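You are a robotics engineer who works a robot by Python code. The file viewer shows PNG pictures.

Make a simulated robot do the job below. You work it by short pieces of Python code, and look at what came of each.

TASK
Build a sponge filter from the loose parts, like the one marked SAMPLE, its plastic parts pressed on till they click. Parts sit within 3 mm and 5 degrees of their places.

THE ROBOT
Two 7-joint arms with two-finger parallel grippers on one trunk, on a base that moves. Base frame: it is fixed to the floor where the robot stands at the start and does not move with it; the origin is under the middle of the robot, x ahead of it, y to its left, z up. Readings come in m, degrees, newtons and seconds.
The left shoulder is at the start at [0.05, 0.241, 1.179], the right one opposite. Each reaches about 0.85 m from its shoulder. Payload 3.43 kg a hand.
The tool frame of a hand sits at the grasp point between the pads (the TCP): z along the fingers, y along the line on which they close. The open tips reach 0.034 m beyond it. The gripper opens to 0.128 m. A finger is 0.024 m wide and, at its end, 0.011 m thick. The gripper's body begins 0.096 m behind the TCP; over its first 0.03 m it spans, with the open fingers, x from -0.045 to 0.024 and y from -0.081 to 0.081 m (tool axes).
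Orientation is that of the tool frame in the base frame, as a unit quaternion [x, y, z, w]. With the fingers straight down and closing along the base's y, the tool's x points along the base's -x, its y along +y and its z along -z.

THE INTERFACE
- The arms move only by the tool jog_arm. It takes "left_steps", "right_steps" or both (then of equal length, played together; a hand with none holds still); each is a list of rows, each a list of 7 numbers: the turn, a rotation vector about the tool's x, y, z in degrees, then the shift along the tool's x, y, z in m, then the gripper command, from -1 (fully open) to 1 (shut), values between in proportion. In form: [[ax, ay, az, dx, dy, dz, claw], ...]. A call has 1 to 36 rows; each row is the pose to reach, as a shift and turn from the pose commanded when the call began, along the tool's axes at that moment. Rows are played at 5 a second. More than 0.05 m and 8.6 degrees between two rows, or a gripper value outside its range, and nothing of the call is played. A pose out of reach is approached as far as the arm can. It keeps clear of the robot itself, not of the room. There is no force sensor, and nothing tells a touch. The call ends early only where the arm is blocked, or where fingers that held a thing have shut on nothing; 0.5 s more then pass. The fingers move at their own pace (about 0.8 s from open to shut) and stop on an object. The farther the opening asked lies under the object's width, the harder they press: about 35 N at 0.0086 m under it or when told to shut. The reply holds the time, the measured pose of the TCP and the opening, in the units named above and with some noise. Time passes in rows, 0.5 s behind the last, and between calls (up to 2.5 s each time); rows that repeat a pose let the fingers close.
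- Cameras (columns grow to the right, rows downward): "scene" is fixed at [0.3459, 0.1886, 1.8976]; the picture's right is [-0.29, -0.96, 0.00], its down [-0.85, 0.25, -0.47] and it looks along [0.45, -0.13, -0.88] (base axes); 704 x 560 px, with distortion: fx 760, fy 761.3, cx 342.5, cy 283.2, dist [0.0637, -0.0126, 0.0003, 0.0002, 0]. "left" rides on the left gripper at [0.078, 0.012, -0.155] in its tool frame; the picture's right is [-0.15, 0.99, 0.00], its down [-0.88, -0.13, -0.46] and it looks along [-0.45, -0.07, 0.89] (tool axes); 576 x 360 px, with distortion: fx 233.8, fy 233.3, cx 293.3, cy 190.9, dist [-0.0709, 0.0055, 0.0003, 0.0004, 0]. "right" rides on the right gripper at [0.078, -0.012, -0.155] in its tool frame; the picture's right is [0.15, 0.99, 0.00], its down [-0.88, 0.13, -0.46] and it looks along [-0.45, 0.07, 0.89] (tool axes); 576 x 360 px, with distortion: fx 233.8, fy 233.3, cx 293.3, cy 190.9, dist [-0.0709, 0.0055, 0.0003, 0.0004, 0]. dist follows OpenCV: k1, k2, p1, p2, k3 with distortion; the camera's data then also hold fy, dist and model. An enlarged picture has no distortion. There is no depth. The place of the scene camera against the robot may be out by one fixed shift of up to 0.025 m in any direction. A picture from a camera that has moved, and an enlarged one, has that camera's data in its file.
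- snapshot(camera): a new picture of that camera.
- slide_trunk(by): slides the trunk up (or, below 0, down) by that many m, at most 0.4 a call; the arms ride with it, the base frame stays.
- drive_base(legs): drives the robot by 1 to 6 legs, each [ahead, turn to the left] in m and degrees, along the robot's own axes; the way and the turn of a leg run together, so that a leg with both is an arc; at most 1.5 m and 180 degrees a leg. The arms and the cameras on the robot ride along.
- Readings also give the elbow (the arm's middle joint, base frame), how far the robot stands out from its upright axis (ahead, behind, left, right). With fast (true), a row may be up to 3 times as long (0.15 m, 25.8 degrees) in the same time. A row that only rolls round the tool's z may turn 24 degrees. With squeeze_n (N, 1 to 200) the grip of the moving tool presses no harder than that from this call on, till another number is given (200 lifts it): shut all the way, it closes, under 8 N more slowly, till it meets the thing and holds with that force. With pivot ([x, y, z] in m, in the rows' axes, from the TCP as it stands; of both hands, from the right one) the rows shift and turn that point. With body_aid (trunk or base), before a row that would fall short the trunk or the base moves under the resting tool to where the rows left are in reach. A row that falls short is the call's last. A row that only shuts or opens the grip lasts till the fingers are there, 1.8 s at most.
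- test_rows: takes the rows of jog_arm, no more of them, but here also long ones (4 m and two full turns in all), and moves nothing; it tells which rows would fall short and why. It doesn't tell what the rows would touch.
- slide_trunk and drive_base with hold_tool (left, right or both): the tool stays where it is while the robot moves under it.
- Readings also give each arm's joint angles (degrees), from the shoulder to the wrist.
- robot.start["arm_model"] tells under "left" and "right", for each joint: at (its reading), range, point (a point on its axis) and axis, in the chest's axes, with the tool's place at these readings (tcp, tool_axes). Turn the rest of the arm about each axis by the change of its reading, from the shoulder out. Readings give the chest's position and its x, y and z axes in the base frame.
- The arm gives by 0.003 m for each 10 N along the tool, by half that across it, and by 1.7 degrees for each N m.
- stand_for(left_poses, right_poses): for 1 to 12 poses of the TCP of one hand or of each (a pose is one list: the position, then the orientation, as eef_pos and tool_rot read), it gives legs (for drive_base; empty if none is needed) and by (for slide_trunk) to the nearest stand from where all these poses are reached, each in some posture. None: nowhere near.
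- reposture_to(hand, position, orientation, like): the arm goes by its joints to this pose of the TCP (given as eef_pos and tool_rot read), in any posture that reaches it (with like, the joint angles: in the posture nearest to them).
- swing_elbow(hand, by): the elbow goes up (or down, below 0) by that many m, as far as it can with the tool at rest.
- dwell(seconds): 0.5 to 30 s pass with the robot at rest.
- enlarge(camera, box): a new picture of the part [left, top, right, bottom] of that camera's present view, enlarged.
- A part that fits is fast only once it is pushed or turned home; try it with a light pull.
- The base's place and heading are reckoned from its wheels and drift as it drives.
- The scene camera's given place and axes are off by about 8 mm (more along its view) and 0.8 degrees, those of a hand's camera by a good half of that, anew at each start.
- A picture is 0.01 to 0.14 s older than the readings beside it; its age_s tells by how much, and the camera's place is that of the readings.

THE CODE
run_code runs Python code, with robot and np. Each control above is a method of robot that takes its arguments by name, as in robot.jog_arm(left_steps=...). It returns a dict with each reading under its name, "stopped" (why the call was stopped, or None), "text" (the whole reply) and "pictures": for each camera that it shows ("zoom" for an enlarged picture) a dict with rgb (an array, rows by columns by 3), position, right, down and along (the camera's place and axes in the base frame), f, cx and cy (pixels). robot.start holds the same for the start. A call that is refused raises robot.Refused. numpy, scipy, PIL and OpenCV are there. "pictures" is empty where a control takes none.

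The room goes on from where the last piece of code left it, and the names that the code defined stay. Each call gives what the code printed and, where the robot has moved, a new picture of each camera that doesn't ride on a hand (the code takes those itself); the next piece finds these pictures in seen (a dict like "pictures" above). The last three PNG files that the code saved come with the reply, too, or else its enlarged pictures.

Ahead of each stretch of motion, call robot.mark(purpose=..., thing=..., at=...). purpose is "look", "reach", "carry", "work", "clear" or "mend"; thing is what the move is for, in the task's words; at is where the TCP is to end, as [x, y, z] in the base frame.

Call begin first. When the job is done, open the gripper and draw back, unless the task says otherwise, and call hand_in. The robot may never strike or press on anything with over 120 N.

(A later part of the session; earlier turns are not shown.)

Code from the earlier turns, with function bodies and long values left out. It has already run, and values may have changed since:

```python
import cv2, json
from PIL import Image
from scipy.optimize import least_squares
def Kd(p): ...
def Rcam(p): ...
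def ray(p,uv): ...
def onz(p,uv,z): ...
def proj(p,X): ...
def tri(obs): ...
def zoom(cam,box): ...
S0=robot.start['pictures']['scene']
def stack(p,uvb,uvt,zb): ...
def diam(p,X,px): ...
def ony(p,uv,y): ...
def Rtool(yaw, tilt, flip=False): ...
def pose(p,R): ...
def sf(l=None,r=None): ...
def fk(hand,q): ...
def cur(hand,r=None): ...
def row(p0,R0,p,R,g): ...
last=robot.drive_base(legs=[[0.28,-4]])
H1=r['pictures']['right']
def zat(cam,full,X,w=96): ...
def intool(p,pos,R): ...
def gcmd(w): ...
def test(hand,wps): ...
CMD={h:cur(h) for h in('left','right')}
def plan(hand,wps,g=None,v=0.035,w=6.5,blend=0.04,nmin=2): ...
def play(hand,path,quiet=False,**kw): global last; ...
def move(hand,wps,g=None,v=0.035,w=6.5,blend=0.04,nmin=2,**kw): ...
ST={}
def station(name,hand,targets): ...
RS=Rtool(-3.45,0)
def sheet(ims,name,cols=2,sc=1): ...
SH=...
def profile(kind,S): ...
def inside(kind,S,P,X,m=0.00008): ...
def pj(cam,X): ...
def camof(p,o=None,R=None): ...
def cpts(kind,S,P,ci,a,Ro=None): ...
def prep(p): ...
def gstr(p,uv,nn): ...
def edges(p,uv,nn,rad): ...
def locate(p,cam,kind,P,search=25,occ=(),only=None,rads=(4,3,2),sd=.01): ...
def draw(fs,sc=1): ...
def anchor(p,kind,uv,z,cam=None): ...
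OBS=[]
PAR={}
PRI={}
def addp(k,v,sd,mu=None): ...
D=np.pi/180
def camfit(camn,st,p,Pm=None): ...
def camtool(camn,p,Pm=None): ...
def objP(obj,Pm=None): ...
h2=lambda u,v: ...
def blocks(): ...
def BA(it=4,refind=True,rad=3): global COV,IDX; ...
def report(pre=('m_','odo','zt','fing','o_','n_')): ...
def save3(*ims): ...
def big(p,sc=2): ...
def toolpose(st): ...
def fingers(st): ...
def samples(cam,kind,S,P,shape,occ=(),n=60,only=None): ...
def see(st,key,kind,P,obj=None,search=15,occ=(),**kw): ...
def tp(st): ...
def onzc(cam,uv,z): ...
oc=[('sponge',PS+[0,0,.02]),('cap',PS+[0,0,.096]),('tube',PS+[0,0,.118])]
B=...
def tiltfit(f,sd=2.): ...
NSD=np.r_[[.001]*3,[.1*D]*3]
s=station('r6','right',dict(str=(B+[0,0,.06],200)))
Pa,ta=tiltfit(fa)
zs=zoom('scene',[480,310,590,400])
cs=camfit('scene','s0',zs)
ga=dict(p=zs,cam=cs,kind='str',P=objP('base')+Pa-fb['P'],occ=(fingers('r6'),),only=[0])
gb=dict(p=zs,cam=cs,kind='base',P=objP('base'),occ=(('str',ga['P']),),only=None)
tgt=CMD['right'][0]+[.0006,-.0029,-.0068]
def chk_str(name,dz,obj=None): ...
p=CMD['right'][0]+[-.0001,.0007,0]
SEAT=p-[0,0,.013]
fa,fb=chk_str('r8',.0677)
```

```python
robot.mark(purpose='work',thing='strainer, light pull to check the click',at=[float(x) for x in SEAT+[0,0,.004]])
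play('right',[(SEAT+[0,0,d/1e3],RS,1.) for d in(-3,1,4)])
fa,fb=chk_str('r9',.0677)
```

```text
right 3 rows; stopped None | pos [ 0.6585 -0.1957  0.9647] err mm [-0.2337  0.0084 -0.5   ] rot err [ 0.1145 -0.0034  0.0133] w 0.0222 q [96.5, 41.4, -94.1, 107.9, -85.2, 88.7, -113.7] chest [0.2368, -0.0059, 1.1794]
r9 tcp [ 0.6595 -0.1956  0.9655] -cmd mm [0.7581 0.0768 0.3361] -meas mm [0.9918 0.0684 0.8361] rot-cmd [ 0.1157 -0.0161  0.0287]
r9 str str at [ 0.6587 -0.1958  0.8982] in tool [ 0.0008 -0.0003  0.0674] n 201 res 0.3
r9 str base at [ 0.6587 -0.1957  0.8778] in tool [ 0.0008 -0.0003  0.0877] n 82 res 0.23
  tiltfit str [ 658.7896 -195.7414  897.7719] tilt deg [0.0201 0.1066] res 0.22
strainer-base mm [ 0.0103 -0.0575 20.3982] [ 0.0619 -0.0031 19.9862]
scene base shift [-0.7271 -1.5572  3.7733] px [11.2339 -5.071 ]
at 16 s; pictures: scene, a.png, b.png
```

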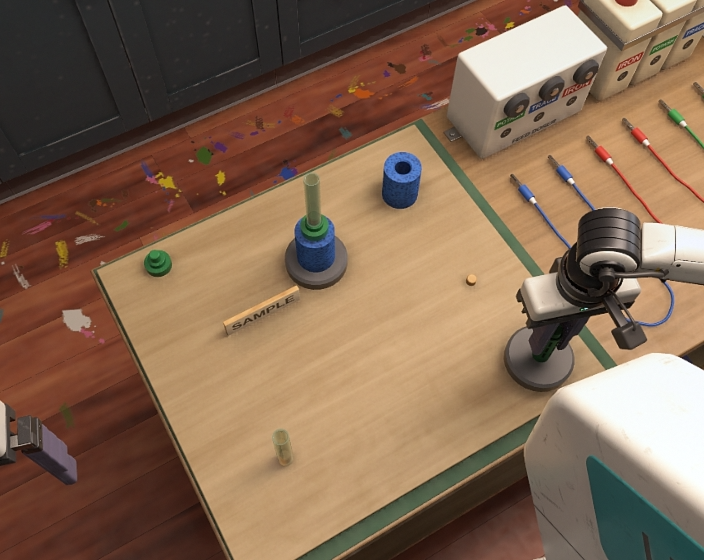

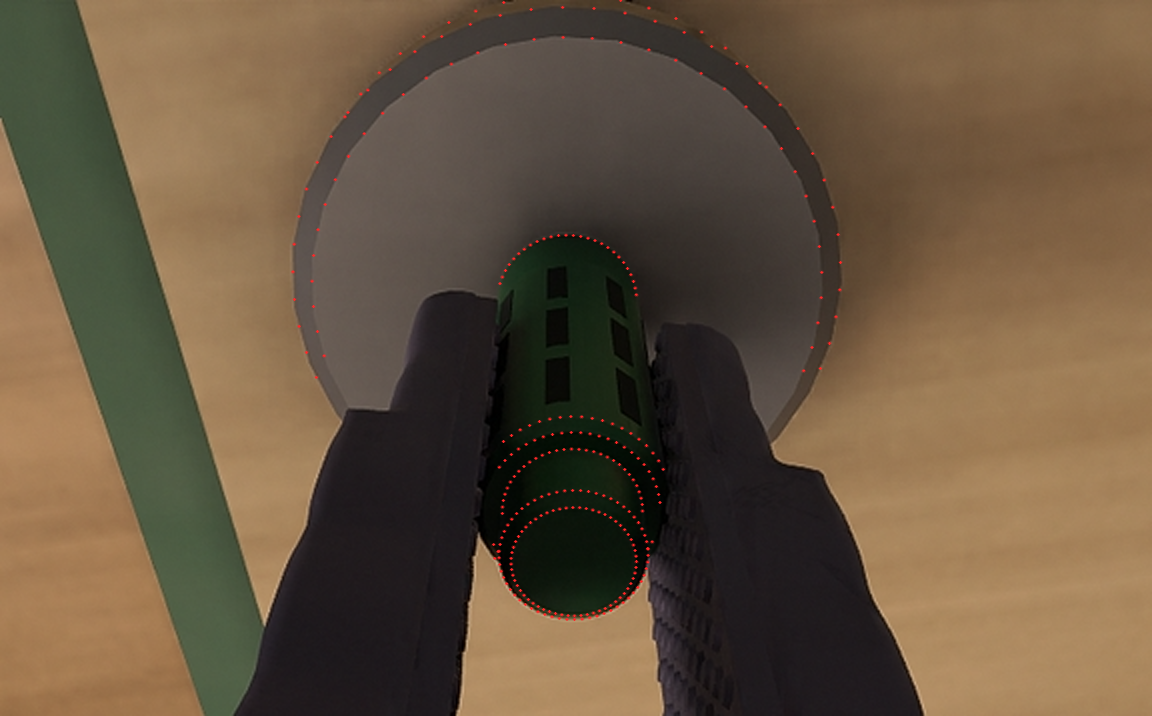

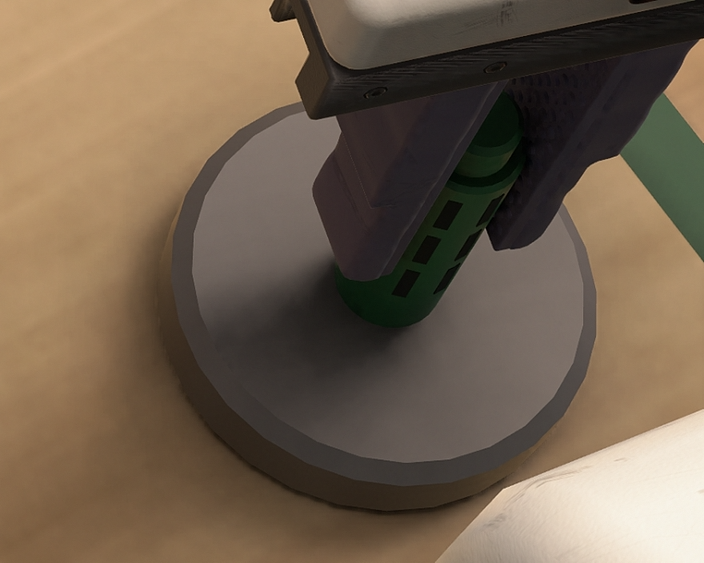

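```python
BA(2);report(('m_right','zt','fing','o_'))
zt=PAR['zt'][0]
for t in (0,10,15,20,25,30):
    print(t,'cap pick',sf(l=[pose([.9645-.028*np.sin(t*D),.301,zt+.037],Rtool(5,t))]),
      'cap place',[sf(l=[pose([.659,-.195,zt+.037+.096+.025],Rtool(y,t)),pose([.659,-.195,zt+.037+.085],Rtool(y,t))]) for y in(-45,-70)],
      'tube place',[sf(l=[pose([.659,-.195,zt+.21],Rtool(y,t))]) for y in(-45,-70)],
      'tube pick R',[sf(r=[pose([.6215,.1866,zt+.07],Rtool(y,t))]) for y in(45,)])
```

```text
m_right [-1.79 -1.15  7.73 -0.35 -0.4  -0.05] +- [0.26 0.82 1.81 0.06 0.07 0.08]
zt [873.89] +- [1.98]
fing [11.66  1.07 32.77] +- [0.12 0.34 1.75]
o_base [ 659.79 -193.7 ] +- [0.62 0.44]
o_str [ 806.12 -149.98] +- [0.64 0.46]
o_sponge [988.85 -95.8 ] +- [0.75 0.66]
o_cap [965.   300.89] +- [1.13 0.8 ]
o_tube [622.15 186.67] +- [0.92 0.61]
o_sp@smp [20.06] +- [0.18]
o_cap@smp [96.44] +- [0.16]
o_tube@smp [118.78] +- [0.23]
o_smp [904.13  67.03] +- [0.81 0.61]
{'Rb': 47.84, 'hb': 19.98, 'cb': 3.99, 'cbh': 4.03, 'rp': 8.95, 'hp': 11.97, 'c': 1.4, 'Rs': 12.01, 'hs': 75.99, 'rp2': 8.46, 'hp2': 12.01, 'Rg': 28.91, 'hg': 71.99, 'ri': 12.5, 'c2': 2.0, 'Rc': 19.95, 'hc1': 12.98, 'Rc2': 13.01, 'hc2': 22.07, 'rp3': 8.0, 'hc3': 35.99, 'Rt': 10.48, 'ht': 99.99, 'rti': 8.5}
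[('s0', 'base', 0.22), ('s0', 'str', 0.34), ('s0', 'sponge', 0.17), ('s0', 'cap', 0.32), ('s0', 'tube', 0.26), ('r0', 'base', 0.21), ('r0', 'tube', 0.13), ('l0', 'base', 0.25), ('r1', 'base', 0.2), ('r1', 'str', 0.27), ('r1', 'cap', 0.19), ('r2', 'base', 0.26), ('r2', 'str', 0.28), ('r2', 'cap', 0.2), ('r2', 'sponge', 0.2), ('r3', 'str', 0.32), ('r3', 'base', 0.35), ('s0', 'smp', 0.23), ('r2', 'smp', 0.23), ('r3', 'smp', 0.14), ('r2', 'sp@smp', 0.14), ('r2', 'cap@smp', 0.25), ('r2', 'tube@smp', 0.14), ('s0', 'sp@smp', 0.18), ('s0', 'cap@smp', 0.27), ('s0', 'tube@smp', 0.13), ('r5', 'base', 0.29), ('r6', 'base', 0.22), ('r7', 'base', 0.24)]
0 cap pick ([[0.0, 76.0], [0.6185, 0.0], [0.0, -136.0]], 0.0) cap place [([[0.0, -90.0], [0.15, 0.0], [0.0, 90.0]], 0.0), ([[0.0, -90.0], [0.15, 0.0], [0.0, 90.0]], 0.0)] tube place [([[0.0, -90.0], [0.15, 0.0], [0.0, 90.0]], 0.0), ([[0.0, -90.0], [0.15, 0.0], [0.0, 90.0]], 0.0)] tube pick R [([[0.0, -45.0], [-0.1061, 0.0], [0.0, 60.0]], 0.0)]
10 cap pick ([[0.0, -63.4], [-0.1677, 0.0], [0.0, 3.4]], 0.0) cap place [([[0.0, -90.0], [0.075, 0.0], [0.0, 90.0]], 0.0), ([[0.0, -90.0], [0.075, 0.0], [0.0, 90.0]], 0.0)] tube place [([[0.0, -90.0], [0.075, 0.0], [0.0, 90.0]], 0.0), ([[0.0, -90.0], [0.075, 0.0], [0.0, 90.0]], 0.0)] tube pick R [([[0.0, -63.4], [-0.1677, 0.0], [0.0, 63.4]], 0.0)]
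15 cap pick ([[0.0, -63.4], [-0.1677, 0.0], [0.0, 3.4]], 0.0) cap place [([[0.0, -90.0], [0.075, 0.0], [0.0, 90.0]], 0.0), ([[0.0, -90.0], [0.075, 0.0], [0.0, 90.0]], 0.0)] tube place [([[0.0, -90.0], [0.075, 0.0], [0.0, 90.0]], 0.0), ([[0.0, -90.0], [0.075, 0.0], [0.0, 90.0]], 0.0)] tube pick R [([], 0.0)]
20 cap pick ([[0.0, -90.0], [0.075, 0.0], [0.0, 60.0]], 0.0) cap place [([[0.0, -90.0], [0.075, 0.0], [0.0, 90.0]], 0.0), ([[0.0, -90.0], [0.075, 0.0], [0.0, 90.0]], 0.0)] tube place [([[0.0, -90.0], [0.075, 0.0], [0.0, 90.0]], 0.0), ([[0.0, -90.0], [0.075, 0.0], [0.0, 90.0]], 0.0)] tube pick R [([], 0.0)]
25 cap pick ([[0.0, -90.0], [0.075, 0.0], [0.0, 60.0]], 0.0) cap place [([[0.0, -90.0], [0.075, 0.0], [0.0, 90.0]], 0.0), ([[0.0, -90.0], [0.075, 0.0], [0.0, 90.0]], 0.0)] tube place [([[0.0, -90.0], [0.075, 0.0], [0.0, 90.0]], 0.0), ([[0.0, -90.0], [0.075, 0.0], [0.0, 90.0]], 0.0)] tube pick R [([], 0.0)]
30 cap pick ([[0.0, -90.0], [0.075, 0.0], [0.0, 60.0]], 0.0) cap place [([[0.0, -90.0], [0.075, 0.0], [0.0, 90.0]], 0.0), ([[0.0, -90.0], [0.075, 0.0], [0.0, 90.0]], 0.0)] tube place [([[0.0, -90.0], [0.075, 0.0], [0.0, 90.0]], 0.0), ([[0.0, -90.0], [0.075, 0.0], [0.0, 90.0]], 0.0)] tube pick R [([], 0.0)]
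at 16 s; pictures: scene
```

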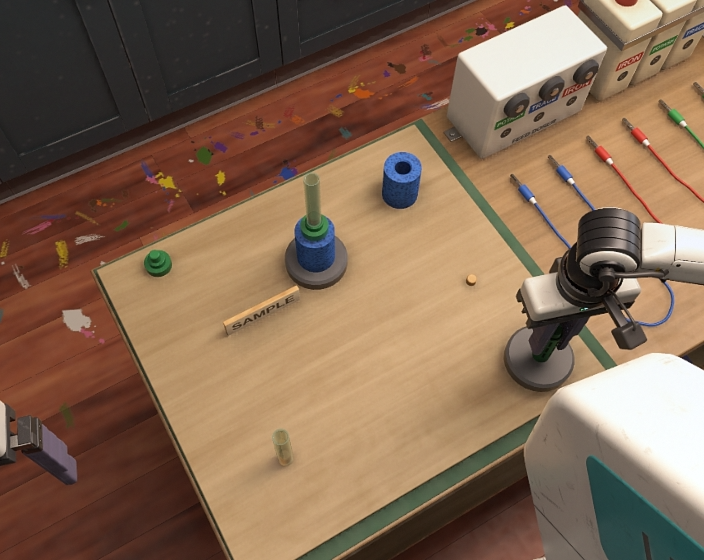

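```python
robot.mark(purpose='clear',thing='strainer on the base',at=[float(x) for x in SEAT])
p=SEAT-[0,0,.0008]
play('right',[(SEAT+[0,0,.001],RS,1.),(p,RS,1.),(p,RS,gcmd(.06))])
zs=zoom('scene',[490,300,610,396]);cs=camfit('scene','s0',zs)
gb=locate(zs,cs,'base',objP('base'),search=15,occ=(('str',objP('base')+[0,0,.02]),fingers('r8')),only=[0,1,2]);print(gb['P'])
SP=objP('sponge'); RG=Rtool(10,38); G=SP+[0,0,.044]-[.001,.001,0]; pre=G-RG.apply([0,0,.075])
wps=[(p+[.005,0,.085],RS),(np.array([.86,-.119,1.03]),Rtool(8,30)),(pre,RG)]
path=plan('right',wps,g=gcmd(.095)); p0,R0=CMD['right']
t=robot.test_rows(right_steps=[row(p0,R0,*x) for x in path]+[row(p0,R0,G,RG,0)])['text'];print(t)
if t.startswith('every') and last['right_width']>.05:
    robot.mark(purpose='reach',thing='sponge',at=[float(x) for x in pre])
    play('right',path)
    s=station('r10','right',dict(sp=(SP+[0,0,.04],200),smp=(objP('smp')+[0,0,.05],220)));tp('r10')
    f=see('r10','sp','sponge',SP,'sponge');f2=see('r10','smp','disc',objP('smp'),'smp',occ=oc);f3=see('r10','smp','sponge',objP('sp@smp'),'sp@smp',occ=oc[1:])
    save3(big(s['full']),draw([f],2),draw([f2,f3],2))
```

```text
right 3 rows; stopped None | pos [ 0.6591 -0.1959  0.9626] err mm [ 0.3663 -0.1916  2.2   ] rot err [ 0.1145 -0.0034  0.0133] w 0.0603 q [96.2, 41.4, -94.2, 107.9, -85.6, 88.3, -113.7] chest [0.2366, -0.0059, 1.1795]
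[ 0.6595 -0.1949  0.8745]
every row is in reach
right 13 rows; stopped None | pos [ 0.9427 -0.1041  0.9789] err mm [0.3279 0.7172 1.9129] rot err [-0.1592  0.2425  0.2728] w 0.094 q [91.5, 14.4, -95.6, 62.7, -111.2, 56.1, -137.1] chest [0.2367, -0.0059, 1.179]
r10 tcp [ 0.9423 -0.1042  0.9793] -cmd mm [-0.1071  0.6328  2.3423] -meas mm [-0.435  -0.0844  0.4294] rot-cmd [-0.229   0.1107  0.1735]
r10 sp sponge at [ 0.9892 -0.0966  0.8796] in tool [ 0.0237 -0.0004  0.1079] n 23 res 0.47
r10 smp disc at [0.9019 0.0659 0.8735] in tool [0.0722 0.1749 0.0771] n 90 res 0.15
r10 smp sponge at [0.9018 0.0656 0.8938] in tool [0.0599 0.1746 0.061 ] n 72 res 0.13
at 20 s; pictures: scene, a.png, b.png, c.png
```

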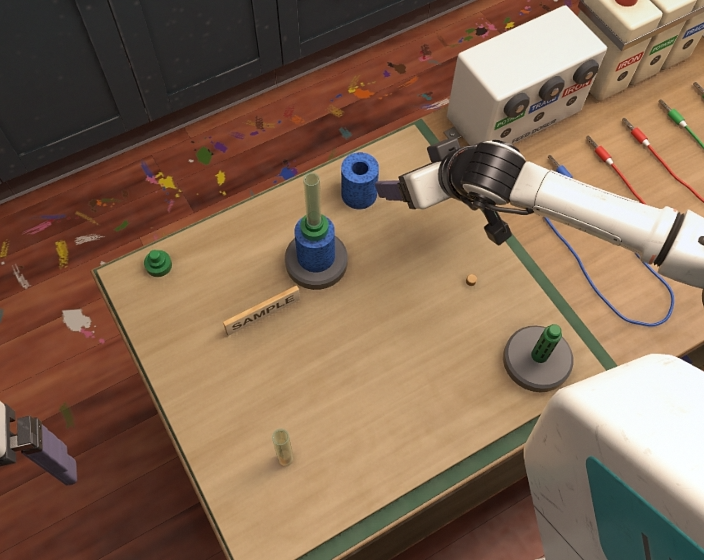

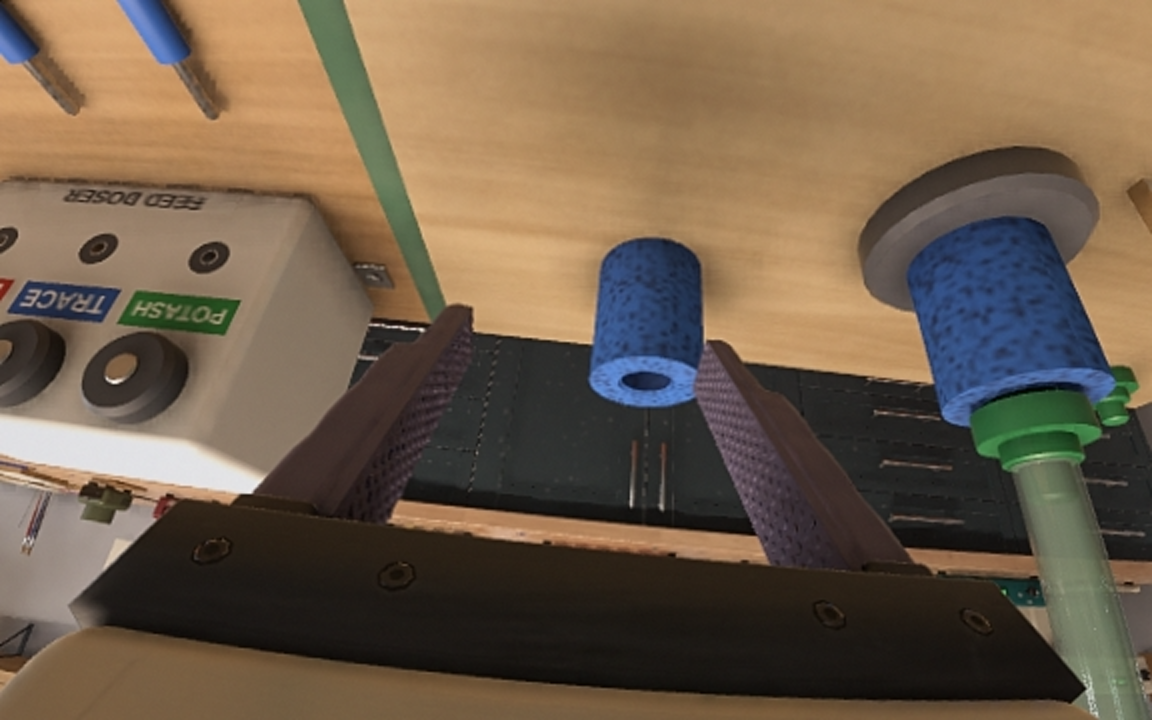

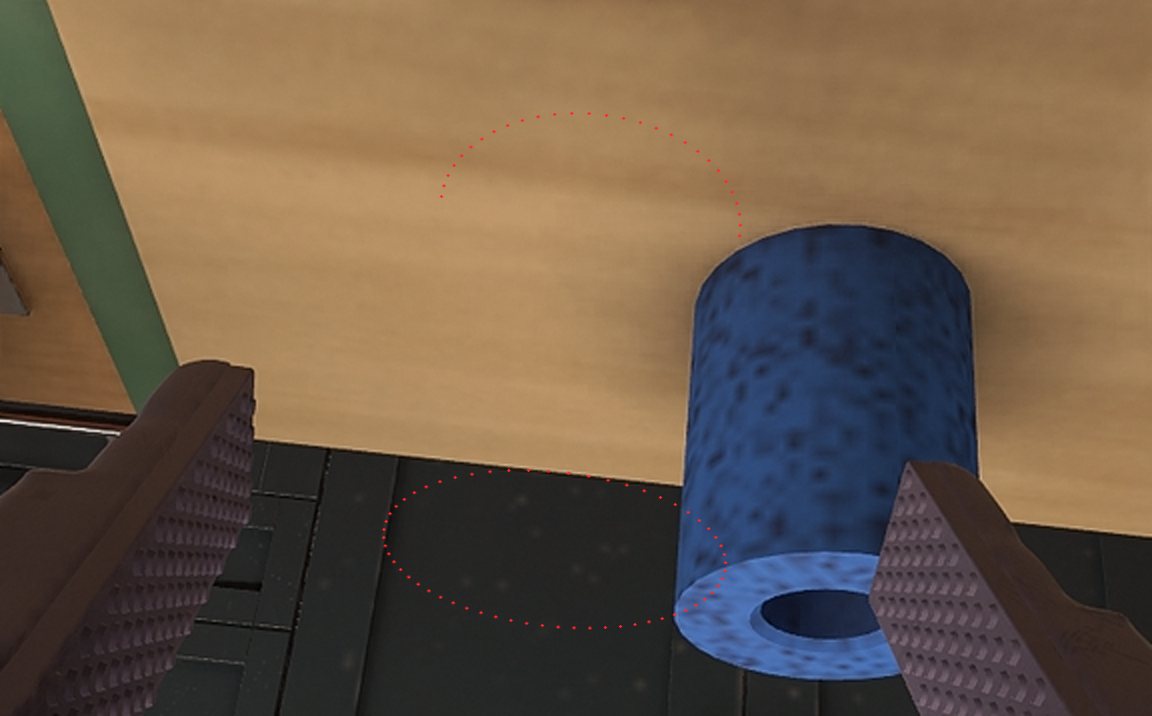

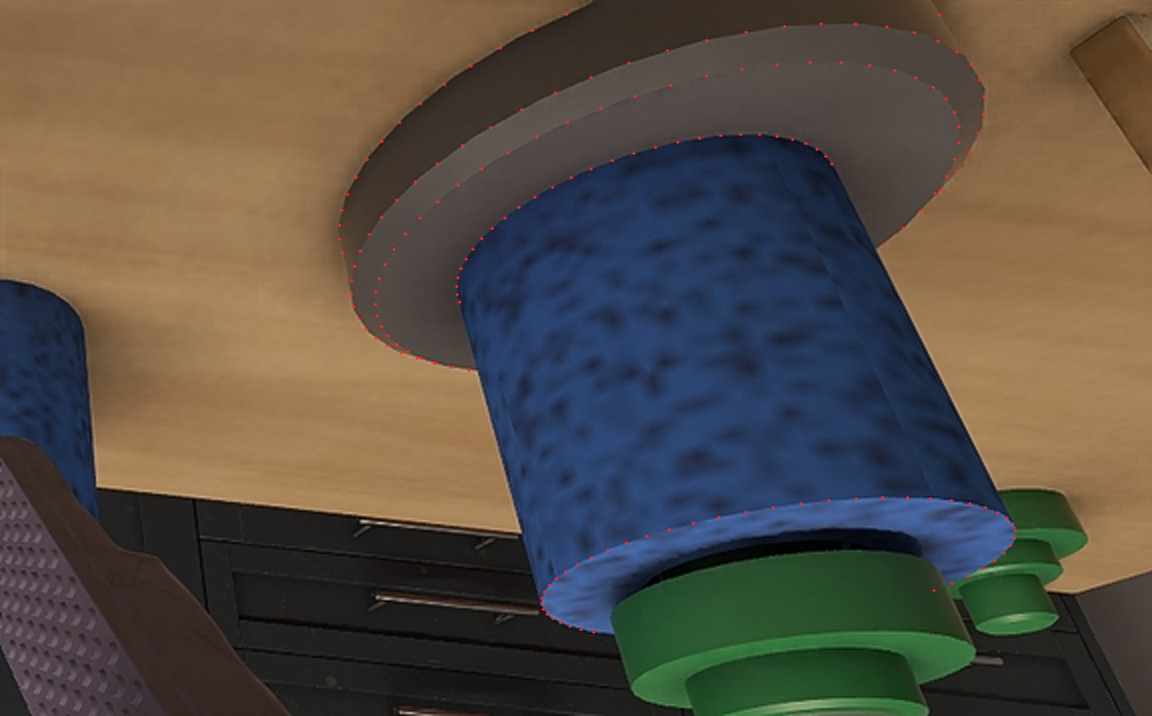

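```python
OBS[:]=[f for f in OBS if not(f['st']=='r10' and f['obj']=='sponge')]
s=ST['r10'];cam=camfit('right','r10',s['z']['sp'])
P=onzc(cam,(411,307),zt+.072)-[0,0,.072]
s=station('r10b','right',dict(sp=(P+[0,0,.04],170)))
f=see('r10b','sp','sponge',P)
def scene_fit(kind,P,w=110,search=20,**kw):
    h=profile(kind,SH)[-1][1]
    cs0=camfit('scene','s0',S0); uv=pj(cs0,np.array(P)+[0,0,h/2]); l=np.clip(uv[0]-w/2,0,704-w);t=np.clip(uv[1]-w*.4,0,560-w*.8)
    z=zoom('scene',[l,t,l+w,t+w*.8]); g=locate(z,camfit('scene','s0',z),kind,P,search=search,**kw)
    c=g['cam'][0];Q=c+(g['P']-c)*(P[2]-c[2])/(g['P'][2]-c[2]); g['Q']=Q
    print('scene',kind,g['P'],'on its height',Q,'res',round(g['rms'],2),'shift mm',(Q-P)*1e3); return g
g1=scene_fit('sponge',np.r_[f['P'][:2],zt]);g2=scene_fit('cap',objP('cap'));g3=scene_fit('tube',objP('tube'));g4=scene_fit('disc',objP('base'),occ=[('str',objP('base')+[0,0,.02])])
print('nearest finger-tip approach to old sponge place',min(np.linalg.norm((p_+R_.apply([0,sy*.03,.034])-SP-[0,0,.072])) for p_,R_,_ in path for sy in(-1.6,-1,1,1.6)))
sheet([draw([g]) for g in(g1,g2,g3,g4)],'b.png');Image.fromarray(draw([f],2)).save('a.png')
```

```text
r10b sp sponge at [ 1.004  -0.0319  0.8755] in tool [0.0055 0.0608 0.1269] n 12 res 0.43
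scene sponge [ 1.0065 -0.0325  0.8737] on its height [ 1.0064 -0.0324  0.8739] res 0.21 shift mm [ 2.3908 -0.5477 -0.    ]
scene cap [0.9654 0.301  0.8732] on its height [0.965  0.301  0.8739] res 0.24 shift mm [ 0.0459  0.0696 -0.    ]
scene tube [0.6219 0.1867 0.8745] on its height [0.6221 0.1867 0.8739] res 0.23 shift mm [-0.0456  0.0227 -0.    ]
scene disc [ 0.6595 -0.1949  0.8744] on its height [ 0.6596 -0.1951  0.8739] res 0.37 shift mm [-0.1429 -1.4237 -0.    ]
nearest finger-tip approach to old sponge place 0.03959218993139368
at 20 s; pictures: b.png, a.png
```

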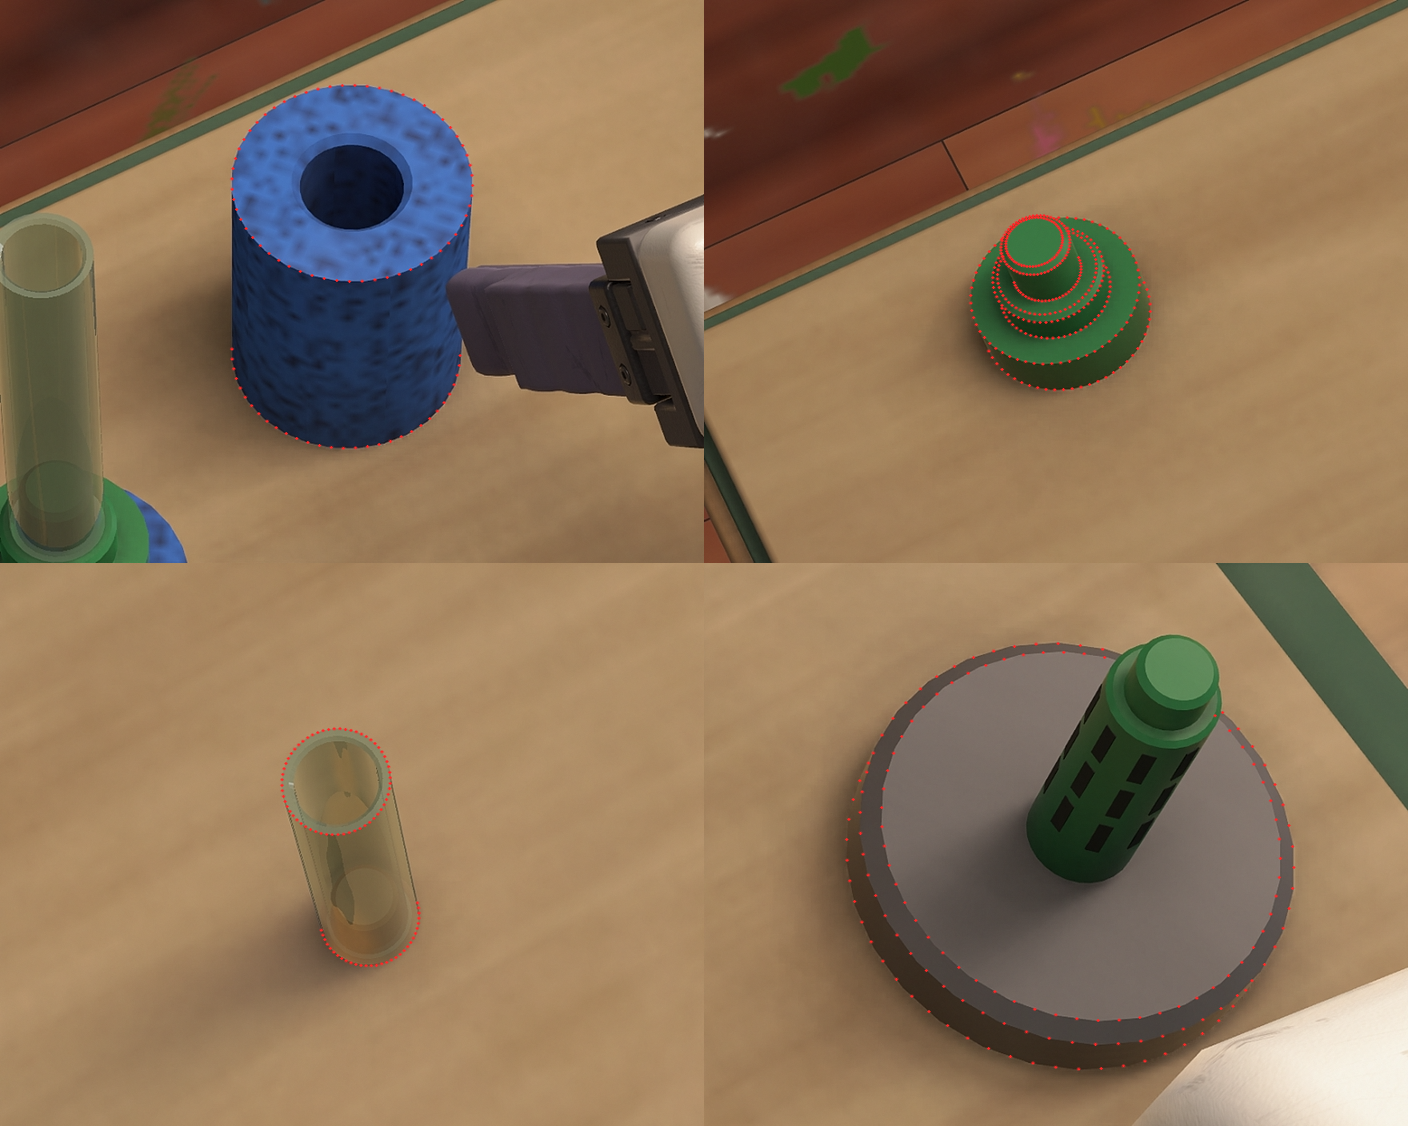

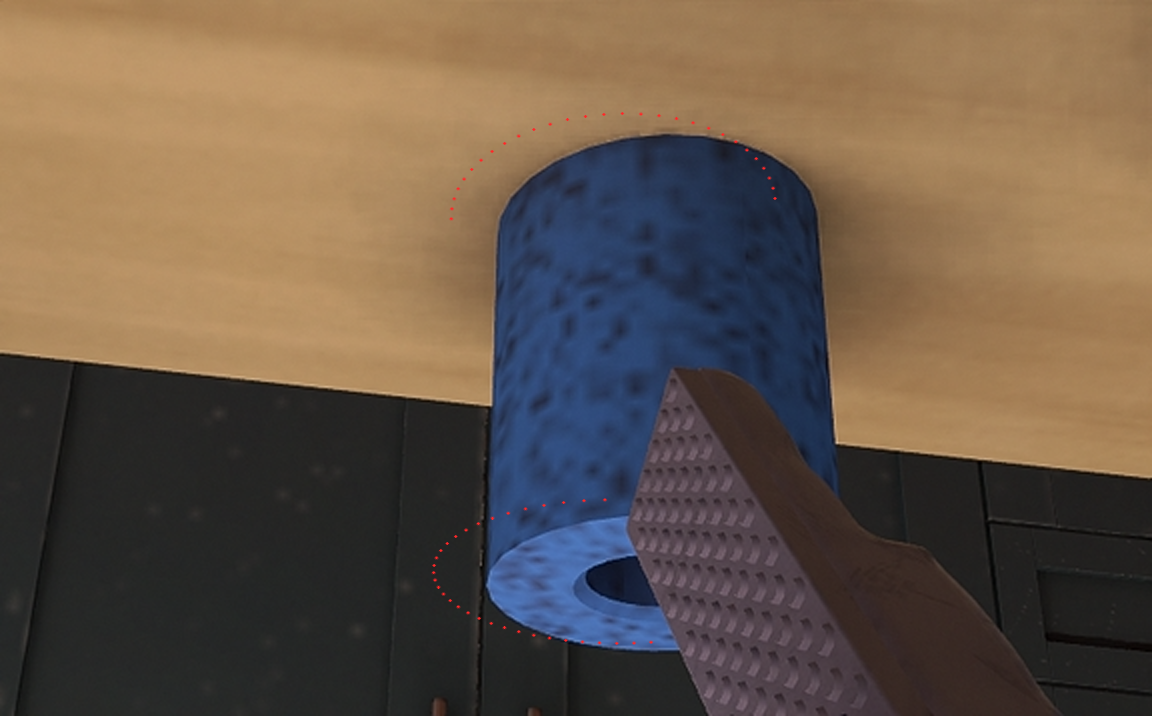

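```python
P=g1['Q'];ims=[]
for i in range(3):
    g=scene_fit('sponge',P,search=40);P=g['Q']
    s=station('r10c','right',dict(sp=(P+[0,0,.04],170),smp=(objP('smp')+[0,0,.05],220)));tp('r10c')
    f=see('r10c','sp','sponge',P,search=40);f2=see('r10c','smp','disc',objP('smp'),occ=oc);ims+=[draw([f]),draw([f2])]
sheet(ims,'a.png');Image.fromarray(robot.snapshot(camera='scene')['pictures']['scene']['rgb']).save('b.png')
```

```text
scene sponge [ 1.0065 -0.0324  0.8738] on its height [ 1.0064 -0.0324  0.8739] res 0.23 shift mm [0.0075 0.026  0.    ]
r10c tcp [ 0.9422 -0.1043  0.9792] -cmd mm [-0.1379  0.475   2.2526] -meas mm [-0.4658 -0.2423  0.3397] rot-cmd [-0.211   0.0738  0.1427]
r10c sp sponge at [ 1.0073 -0.0209  0.8739] in tool [0.0024 0.071  0.1313] n 56 res 0.13
r10c smp disc at [0.9019 0.0659 0.8735] in tool [0.0722 0.175  0.077 ] n 89 res 0.14
scene sponge [ 1.0065 -0.0324  0.8738] on its height [ 1.0064 -0.0324  0.8739] res 0.23 shift mm [ 0.0001 -0.0005  0.    ]
r10c tcp [ 0.9422 -0.1043  0.9792] -cmd mm [-0.1379  0.475   2.2526] -meas mm [-0.4658 -0.2423  0.3397] rot-cmd [-0.211   0.0738  0.1427]
r10c sp sponge at [ 1.0073 -0.0209  0.8739] in tool [0.0024 0.071  0.1313] n 56 res 0.13
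r10c smp disc at [0.9019 0.0658 0.8735] in tool [0.0722 0.175  0.077 ] n 90 res 0.15
scene sponge [ 1.0065 -0.0324  0.8738] on its height [ 1.0064 -0.0324  0.8739] res 0.23 shift mm [0.0021 0.     0.    ]
r10c tcp [ 0.9422 -0.1043  0.9792] -cmd mm [-0.1379  0.475   2.2526] -meas mm [-0.4658 -0.2423  0.3397] rot-cmd [-0.211   0.0738  0.1427]
r10c sp sponge at [ 1.0073 -0.0209  0.8739] in tool [0.0024 0.071  0.1313] n 56 res 0.13
r10c smp disc at [0.9019 0.0658 0.8735] in tool [0.0722 0.175  0.077 ] n 90 res 0.15
at 20 s; pictures: a.png, b.png
```

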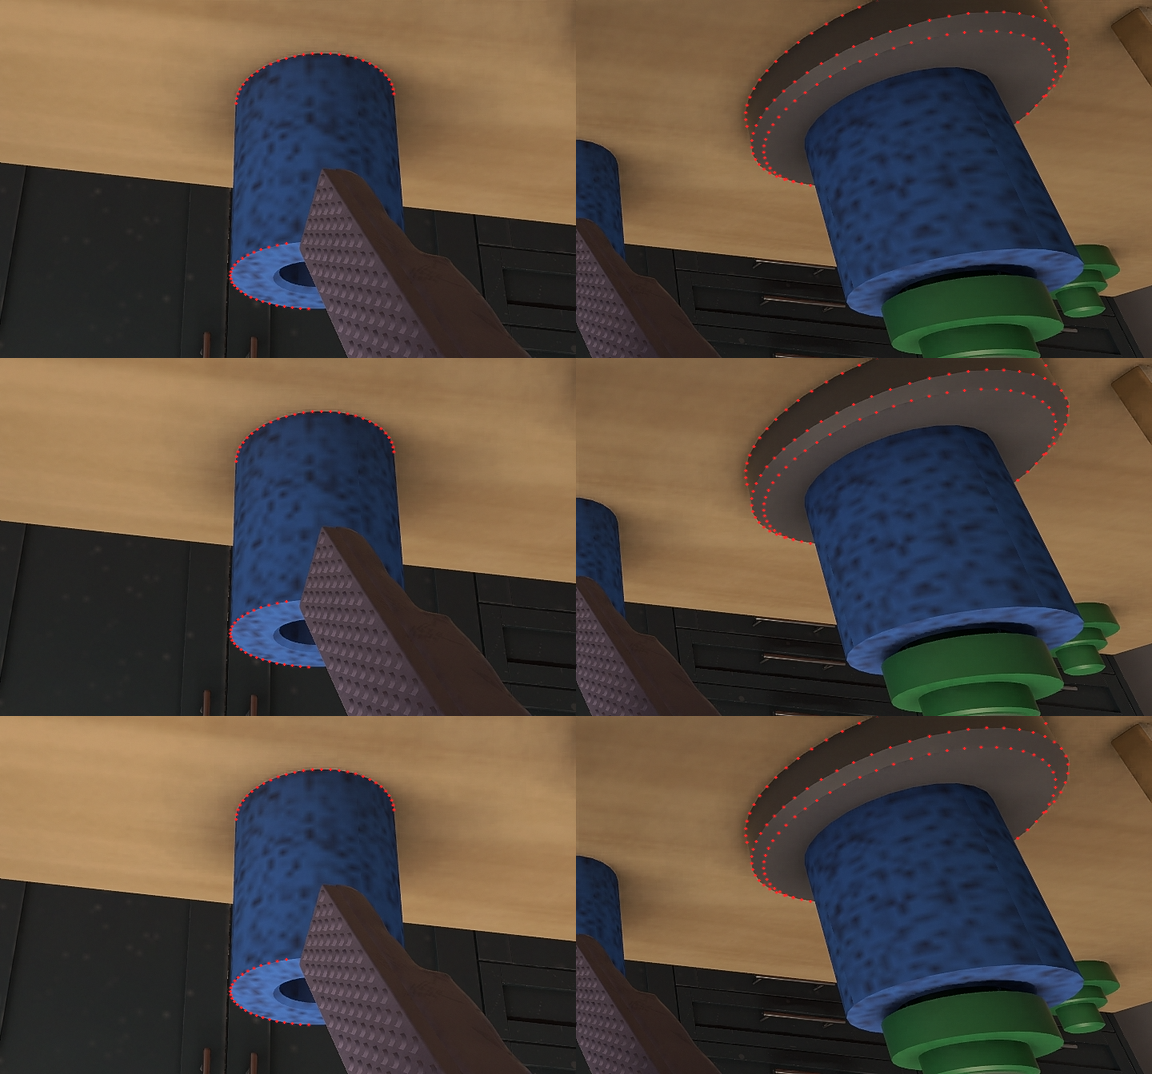

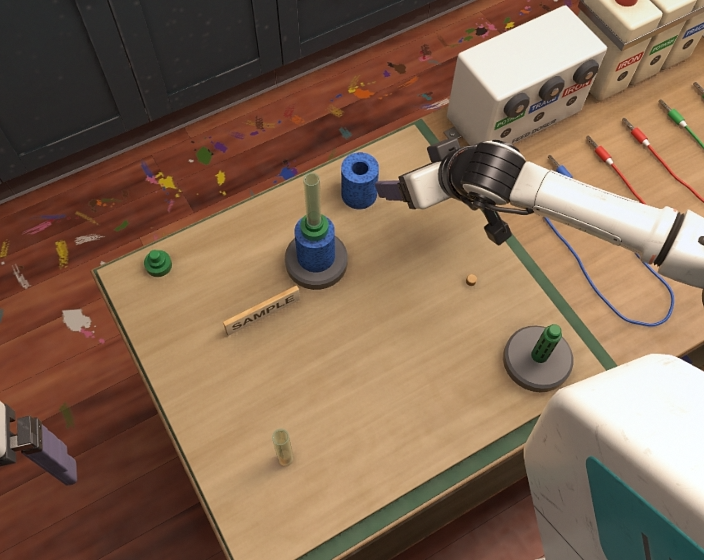

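```python
robot.mark(purpose='look',thing='sponge, wait till it is at rest',at=[float(x) for x in CMD['right'][0]])
last=robot.dwell(seconds=0.8)
s=station('r11','right',dict(sp=(P+[0,0,.04],260),smp=(objP('smp')+[0,0,.05],220)));tp('r11')
f=see('r11','sp','sponge',f['P'],search=60);f2=see('r11','smp','disc',objP('smp'),occ=oc)
g=scene_fit('sponge',np.r_[f['P'][:2],zt],search=40,w=140)
save3(big(s['full']),draw([f],2),draw([g]))
```

```text
r11 tcp [ 0.9421 -0.1043  0.9792] -cmd mm [-0.2399  0.4676  2.2447] -meas mm [-0.1678 -0.1496  0.3318] rot-cmd [-0.1948  0.0809  0.132 ]
r11 sp sponge at [ 1.0074 -0.0214  0.8733] in tool [0.0026 0.0705 0.1318] n 56 res 0.11
r11 smp disc at [0.9019 0.0659 0.8735] in tool [0.0723 0.175  0.0771] n 91 res 0.14
scene sponge [ 1.0093 -0.0199  0.8745] on its height [ 1.0097 -0.02    0.8739] res 0.14 shift mm [ 2.2753  1.3586 -0.    ]
at 21 s; pictures: scene, a.png, b.png, c.png
```

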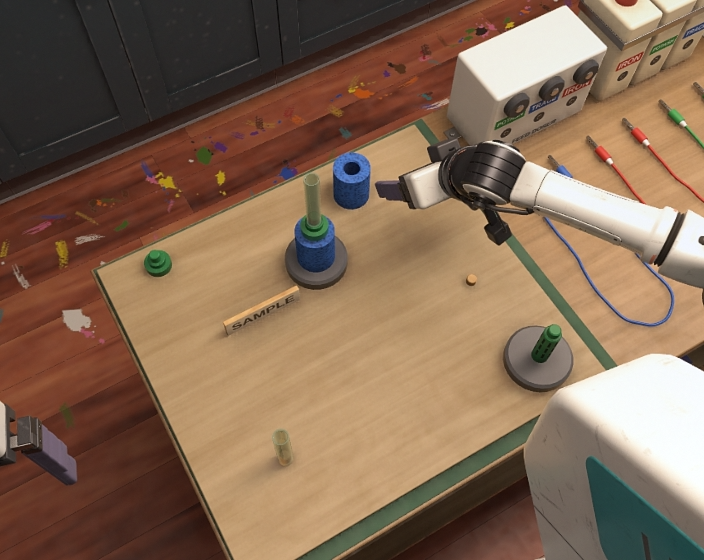

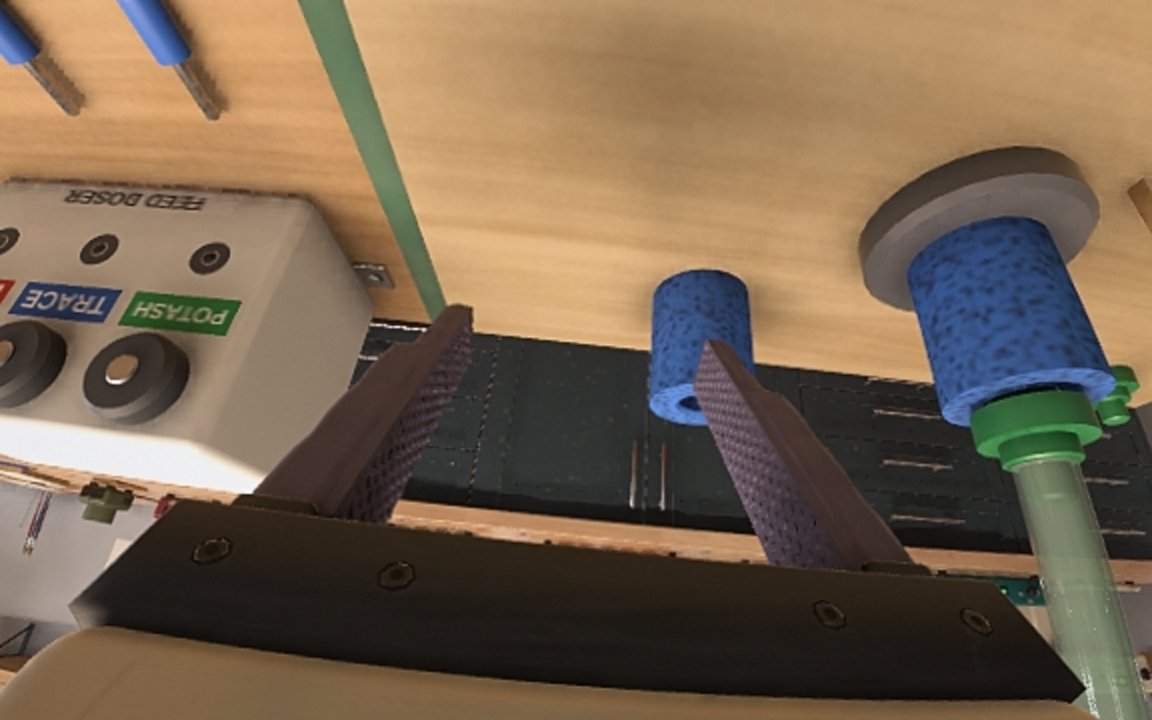

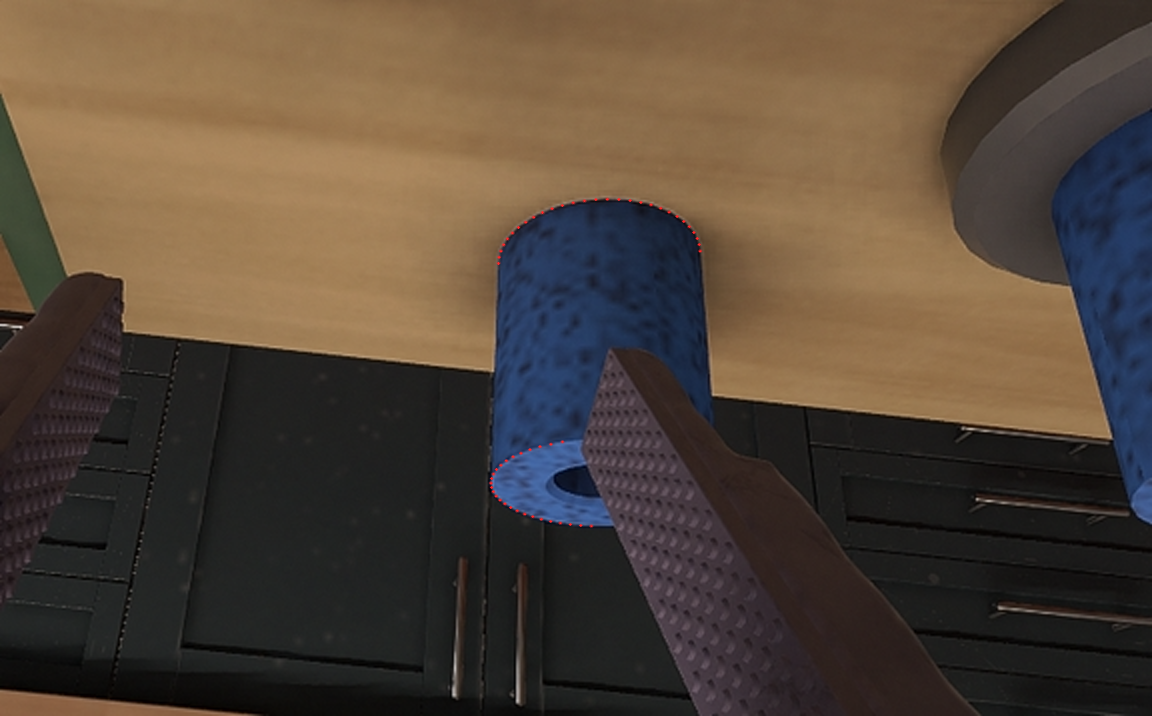

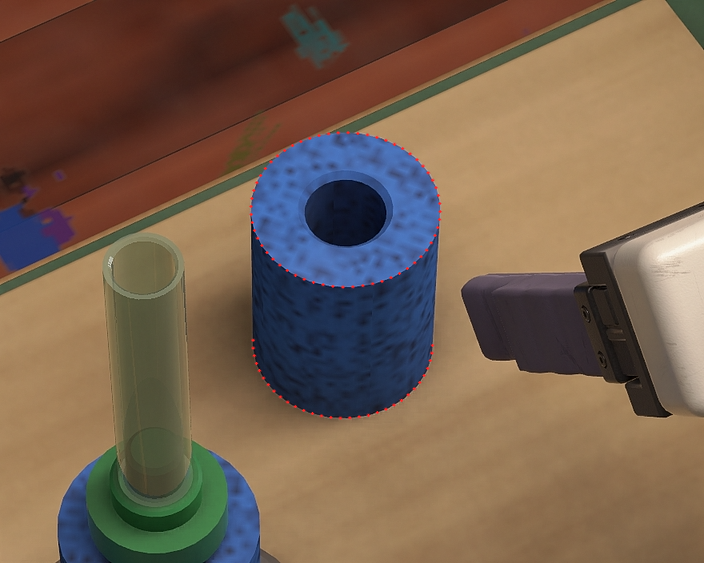

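```python
f.update(obj='sponge2');OBS.append(f);g.update(camn='scene',st='s0',obj='sponge2');OBS.append(g);f2.update(obj='smp');OBS.append(f2)
BA(2);report(('m_right','zt','fing','o_','n_r1'));zt=PAR['zt'][0];tp('r11')
def boxd(T,lo,hi): return np.linalg.norm(np.maximum(0,np.maximum(np.array(lo)-T,T-np.array(hi))),axis=-1)
def hand_clear(p,R,w,X):
    T=R.inv().apply(X-p);T[:,1]=np.abs(T[:,1])
    return [float(boxd(T,*b).min()) for b in (([-.014,w/2,-.096],[.014,w/2+.022,.034]),([-.045,0,-.17],[.026,.085,-.096]),([.03,0,-.21],[.105,.04,-.135]),([-.055,0,-.29],[.055,.055,-.17]))]
def cloud(P,parts):
    o=[]
    for r,z0,z1 in parts:
        for z in np.arange(z0,z1+1e-4,(z1-z0)/max(1,round((z1-z0)/.006))): o+=[P+[r*np.cos(a),r*np.sin(a),z] for a in np.arange(0,6.28,.2)]
    return np.array(o)
CS=cloud(objP('smp'),[(.048,0,.02),(.029,.02,.092),(.02,.096,.11),(.011,.11,.219)])
SP=objP('sponge2');CG=cloud(SP,[(.029,0,.072)]);B=np.r_[.6596,-.1951,zt]+objP('base')*[1,1,0]-[.65979,-.1937,0];print(B)
c=camtool('right',H1);print('rail ends',[ (lambda o,v:o+v*(-.096-o[2])/v[2])(c[0],c[1].T@Rcam(H1)@ray(H1,uv)[1]) for uv in((93.5,250),(496,291))])
p0,R0=CMD['right']
for yaw,tilt in((30,50),(30,54),(36,52),(36,56)):
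    RG=Rtool(yaw,tilt);G=SP+[0,0,.046]-RG.apply([0,0,.012]);pre=G-RG.apply([0,0,.075])
    path=plan('right',[(pre,RG),(G,RG)],v=.025,blend=.02)
    RP=Rtool(45,tilt);PL=B+[0,0,.066]-RP.apply([0,0,.012])
    print(yaw,tilt,'sample',np.min([hand_clear(p,R,.095,CS) for p,R,_ in path],0),'sponge',np.min([hand_clear(p,R,.095,CG) for p,R,_ in path],0),
      robot.test_rows(right_steps=[row(p0,R0,*x) for x in path]+[row(p0,R0,*x,0) for x in((G+[-.03,-.04,.06],RG),(PL+[.1,0,.12],RP),(PL+[0,0,.11],RP),(PL,RP))])['text'][:300])
```

```text
m_right [-1.72 -2.15 10.03 -0.34 -0.38 -0.06] +- [0.25 0.58 1.04 0.06 0.07 0.07]
zt [871.52] +- [1.13]
fing [11.63  0.91 34.74] +- [0.12 0.31 1.26]
o_base [ 659.82 -193.83] +- [0.58 0.42]
o_str [ 806.13 -150.19] +- [0.59 0.38]
o_sponge [988.85 -96.11] +- [0.67 0.51]
o_cap [965.17 300.49] +- [0.93 0.67]
o_tube [622.35 186.46] +- [0.76 0.57]
n_r1 [ 0.99  0.18 -0.42  0.04  0.04  0.  ] +- [0.44 0.39 0.42 0.06 0.07 0.05]
o_sp@smp [20.09] +- [0.15]
o_cap@smp [96.41] +- [0.15]
o_tube@smp [118.75] +- [0.23]
o_smp [904.21  66.72] +- [0.69 0.49]
n_r10 [ 0.51  0.55 -0.24  0.01 -0.01 -0.02] +- [0.65 0.53 0.54 0.09 0.08 0.1 ]
n_r11 [ 0.55  0.55 -0.04 -0.01 -0.04  0.01] +- [0.64 0.53 0.53 0.09 0.09 0.09]
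o_sponge2 [1009.75  -20.38] +- [0.71 0.55]
{'Rb': 47.83, 'hb': 19.99, 'cb': 3.99, 'cbh': 4.03, 'rp': 8.95, 'hp': 11.97, 'c': 1.4, 'Rs': 12.01, 'hs': 75.99, 'rp2': 8.46, 'hp2': 12.01, 'Rg': 28.92, 'hg': 71.98, 'ri': 12.5, 'c2': 2.0, 'Rc': 19.95, 'hc1': 12.98, 'Rc2': 13.01, 'hc2': 22.07, 'rp3': 8.0, 'hc3': 35.99, 'Rt': 10.48, 'ht': 99.99, 'rti': 8.5}
[('s0', 'base', 0.21), ('s0', 'str', 0.34), ('s0', 'sponge', 0.18), ('s0', 'cap', 0.32), ('s0', 'tube', 0.24), ('r0', 'base', 0.2), ('r0', 'tube', 0.14), ('l0', 'base', 0.25), ('r1', 'base', 0.2), ('r1', 'str', 0.28), ('r1', 'cap', 0.2), ('r2', 'base', 0.26), ('r2', 'str', 0.28), ('r2', 'cap', 0.21), ('r2', 'sponge', 0.19), ('r3', 'str', 0.32), ('r3', 'base', 0.35), ('s0', 'smp', 0.24), ('r2', 'smp', 0.23), ('r3', 'smp', 0.14), ('r2', 'sp@smp', 0.16), ('r2', 'cap@smp', 0.26), ('r2', 'tube@smp', 0.13), ('s0', 'sp@smp', 0.19), ('s0', 'cap@smp', 0.28), ('s0', 'tube@smp', 0.13), ('r5', 'base', 0.3), ('r6', 'base', 0.24), ('r7', 'base', 0.25), ('r10', 'smp', 0.14), ('r10', 'sp@smp', 0.16), ('r11', 'sponge2', 0.11), ('s0', 'sponge2', 0.18), ('r11', 'smp', 0.17)]
r11 tcp [ 0.9427 -0.1038  0.9792] -cmd mm [0.3076 1.0203 2.2001] -meas mm [0.3797 0.4031 0.2872] rot-cmd [-0.2041  0.0403  0.1406]
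[ 0.6596 -0.1952  0.8715]
rail ends [array([ 0.0225, -0.0634, -0.096 ]), array([ 0.0225,  0.064 , -0.096 ])]
30 50 sample [0.0271 0.0328 0.0964 0.0813] sponge [0.0185 0.0691 0.1126 0.1431] right hand would fall short: row 8, 9, 11 (row 8: joint 7 at its end (1 is at the shoulder); short by 0.006 m and 0.0 degrees; another posture of the arm reaches the last pose; with body_aid the robot looks for a place from which the rows are in reach)
30 54 sample [0.0271 0.0342 0.0975 0.0884] sponge [0.0185 0.0693 0.1135 0.1433] right hand would fall short: row 11 (row 11: joint 7 at its end (1 is at the shoulder); short by 0.026 m and 2.0 degrees; another posture of the arm reaches the last pose; with body_aid the robot looks for a place from which the rows are in reach)
36 52 sample [0.0246 0.0419 0.1094 0.0971] sponge [0.0185 0.0692 0.113  0.1432] right hand would fall short: row 7, 8, 9, 10, 11, 12 (row 7: joint 7 at its end (1 is at the shoulder); short by 0.012 m and 1.0 degrees; another posture of the arm reaches the last pose; with body_aid the robot looks for a place from which the rows are in reach)
36 56 sample [0.0248 0.0454 0.1113 0.1048] sponge [0.0185 0.0694 0.114  0.1434] right hand would fall short: row 8, 9, 10, 11, 12 (row 8: joint 7 at its end (1 is at the shoulder); short by 0.021 m and 0.0 degrees; another posture of the arm reaches the last pose; with body_aid the robot looks for a place from which the rows are in reach)
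at 21 s; pictures: scene
```

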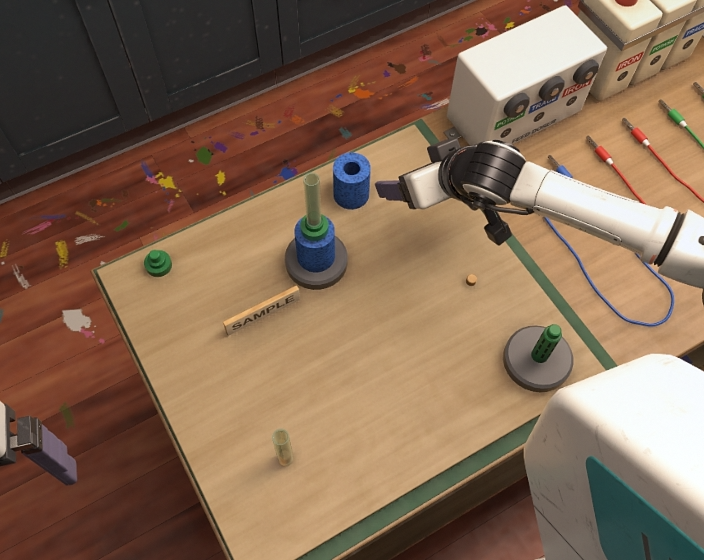

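```python
tilt=52;RG=Rtool(25,tilt);G=SP+[-.0004,-.001,.045]-RG.apply([0,0,.012]);pre=G-RG.apply([0,0,.075])
path=plan('right',[(pre,RG),(G,RG)],v=.025,blend=.02,g=gcmd(.088))
print('sample',np.min([hand_clear(p,R,.09,CS) for p,R,_ in path],0),'sponge',np.min([hand_clear(p,R,.088,CG) for p,R,_ in path],0))
ok=False
for yp in(25,35):
    RP=Rtool(yp,tilt);PL=B+[0,0,.066]-RP.apply([0,0,.012])
    t=robot.test_rows(right_steps=[row(p0,R0,*x) for x in path]+[row(p0,R0,*x,0) for x in((G+[-.005,-.004,.03],RG),(G+[-.04,-.04,.07],RG),(PL+[.1,0,.12],RP),(PL+[0,0,.11],RP),(PL,RP))])['text'][:300];print(yp,t);ok|=t.startswith('every')
if ok:
    robot.mark(purpose='reach',thing='sponge',at=[float(x) for x in G])
    play('right',path)
    s=station('r12','right',dict(sp=(SP+[0,0,.038],240)));tp('r12')
    f=see('r12','sp','sponge',SP)
    save3(big(s['full']),draw([f],2))
```

```text
sample [0.0283 0.0253 0.087  0.0754] sponge [0.0143 0.0691 0.1133 0.1431]
25 right hand would fall short: row 12, 13 (row 12: joint 4 at its end (1 is at the shoulder); short by 0.013 m and 0.0 degrees; another posture of the arm reaches the last pose; with body_aid the robot looks for a place from which the rows are in reach)
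35 every row is in reach
right 8 rows; stopped None | pos [ 1.0019 -0.025   0.9247] err mm [1.1242 0.3755 0.7911] rot err [-0.0635 -0.2524 -0.2576] w 0.0885 q [80.3, 0.6, -94.5, 37.6, -107.7, 28.6, -160.8] chest [0.2366, -0.0059, 1.179]
r12 tcp [ 1.0021 -0.0246  0.925 ] -cmd mm [1.3687 0.8037 1.0796] -meas mm [0.2445 0.4281 0.2884] rot-cmd [-0.0093 -0.1404 -0.0151]
r12 sp sponge at [ 1.0098 -0.021   0.8718] in tool [0.0368 0.     0.0393] n 86 res 0.11
at 23 s; pictures: scene, a.png, b.png
```

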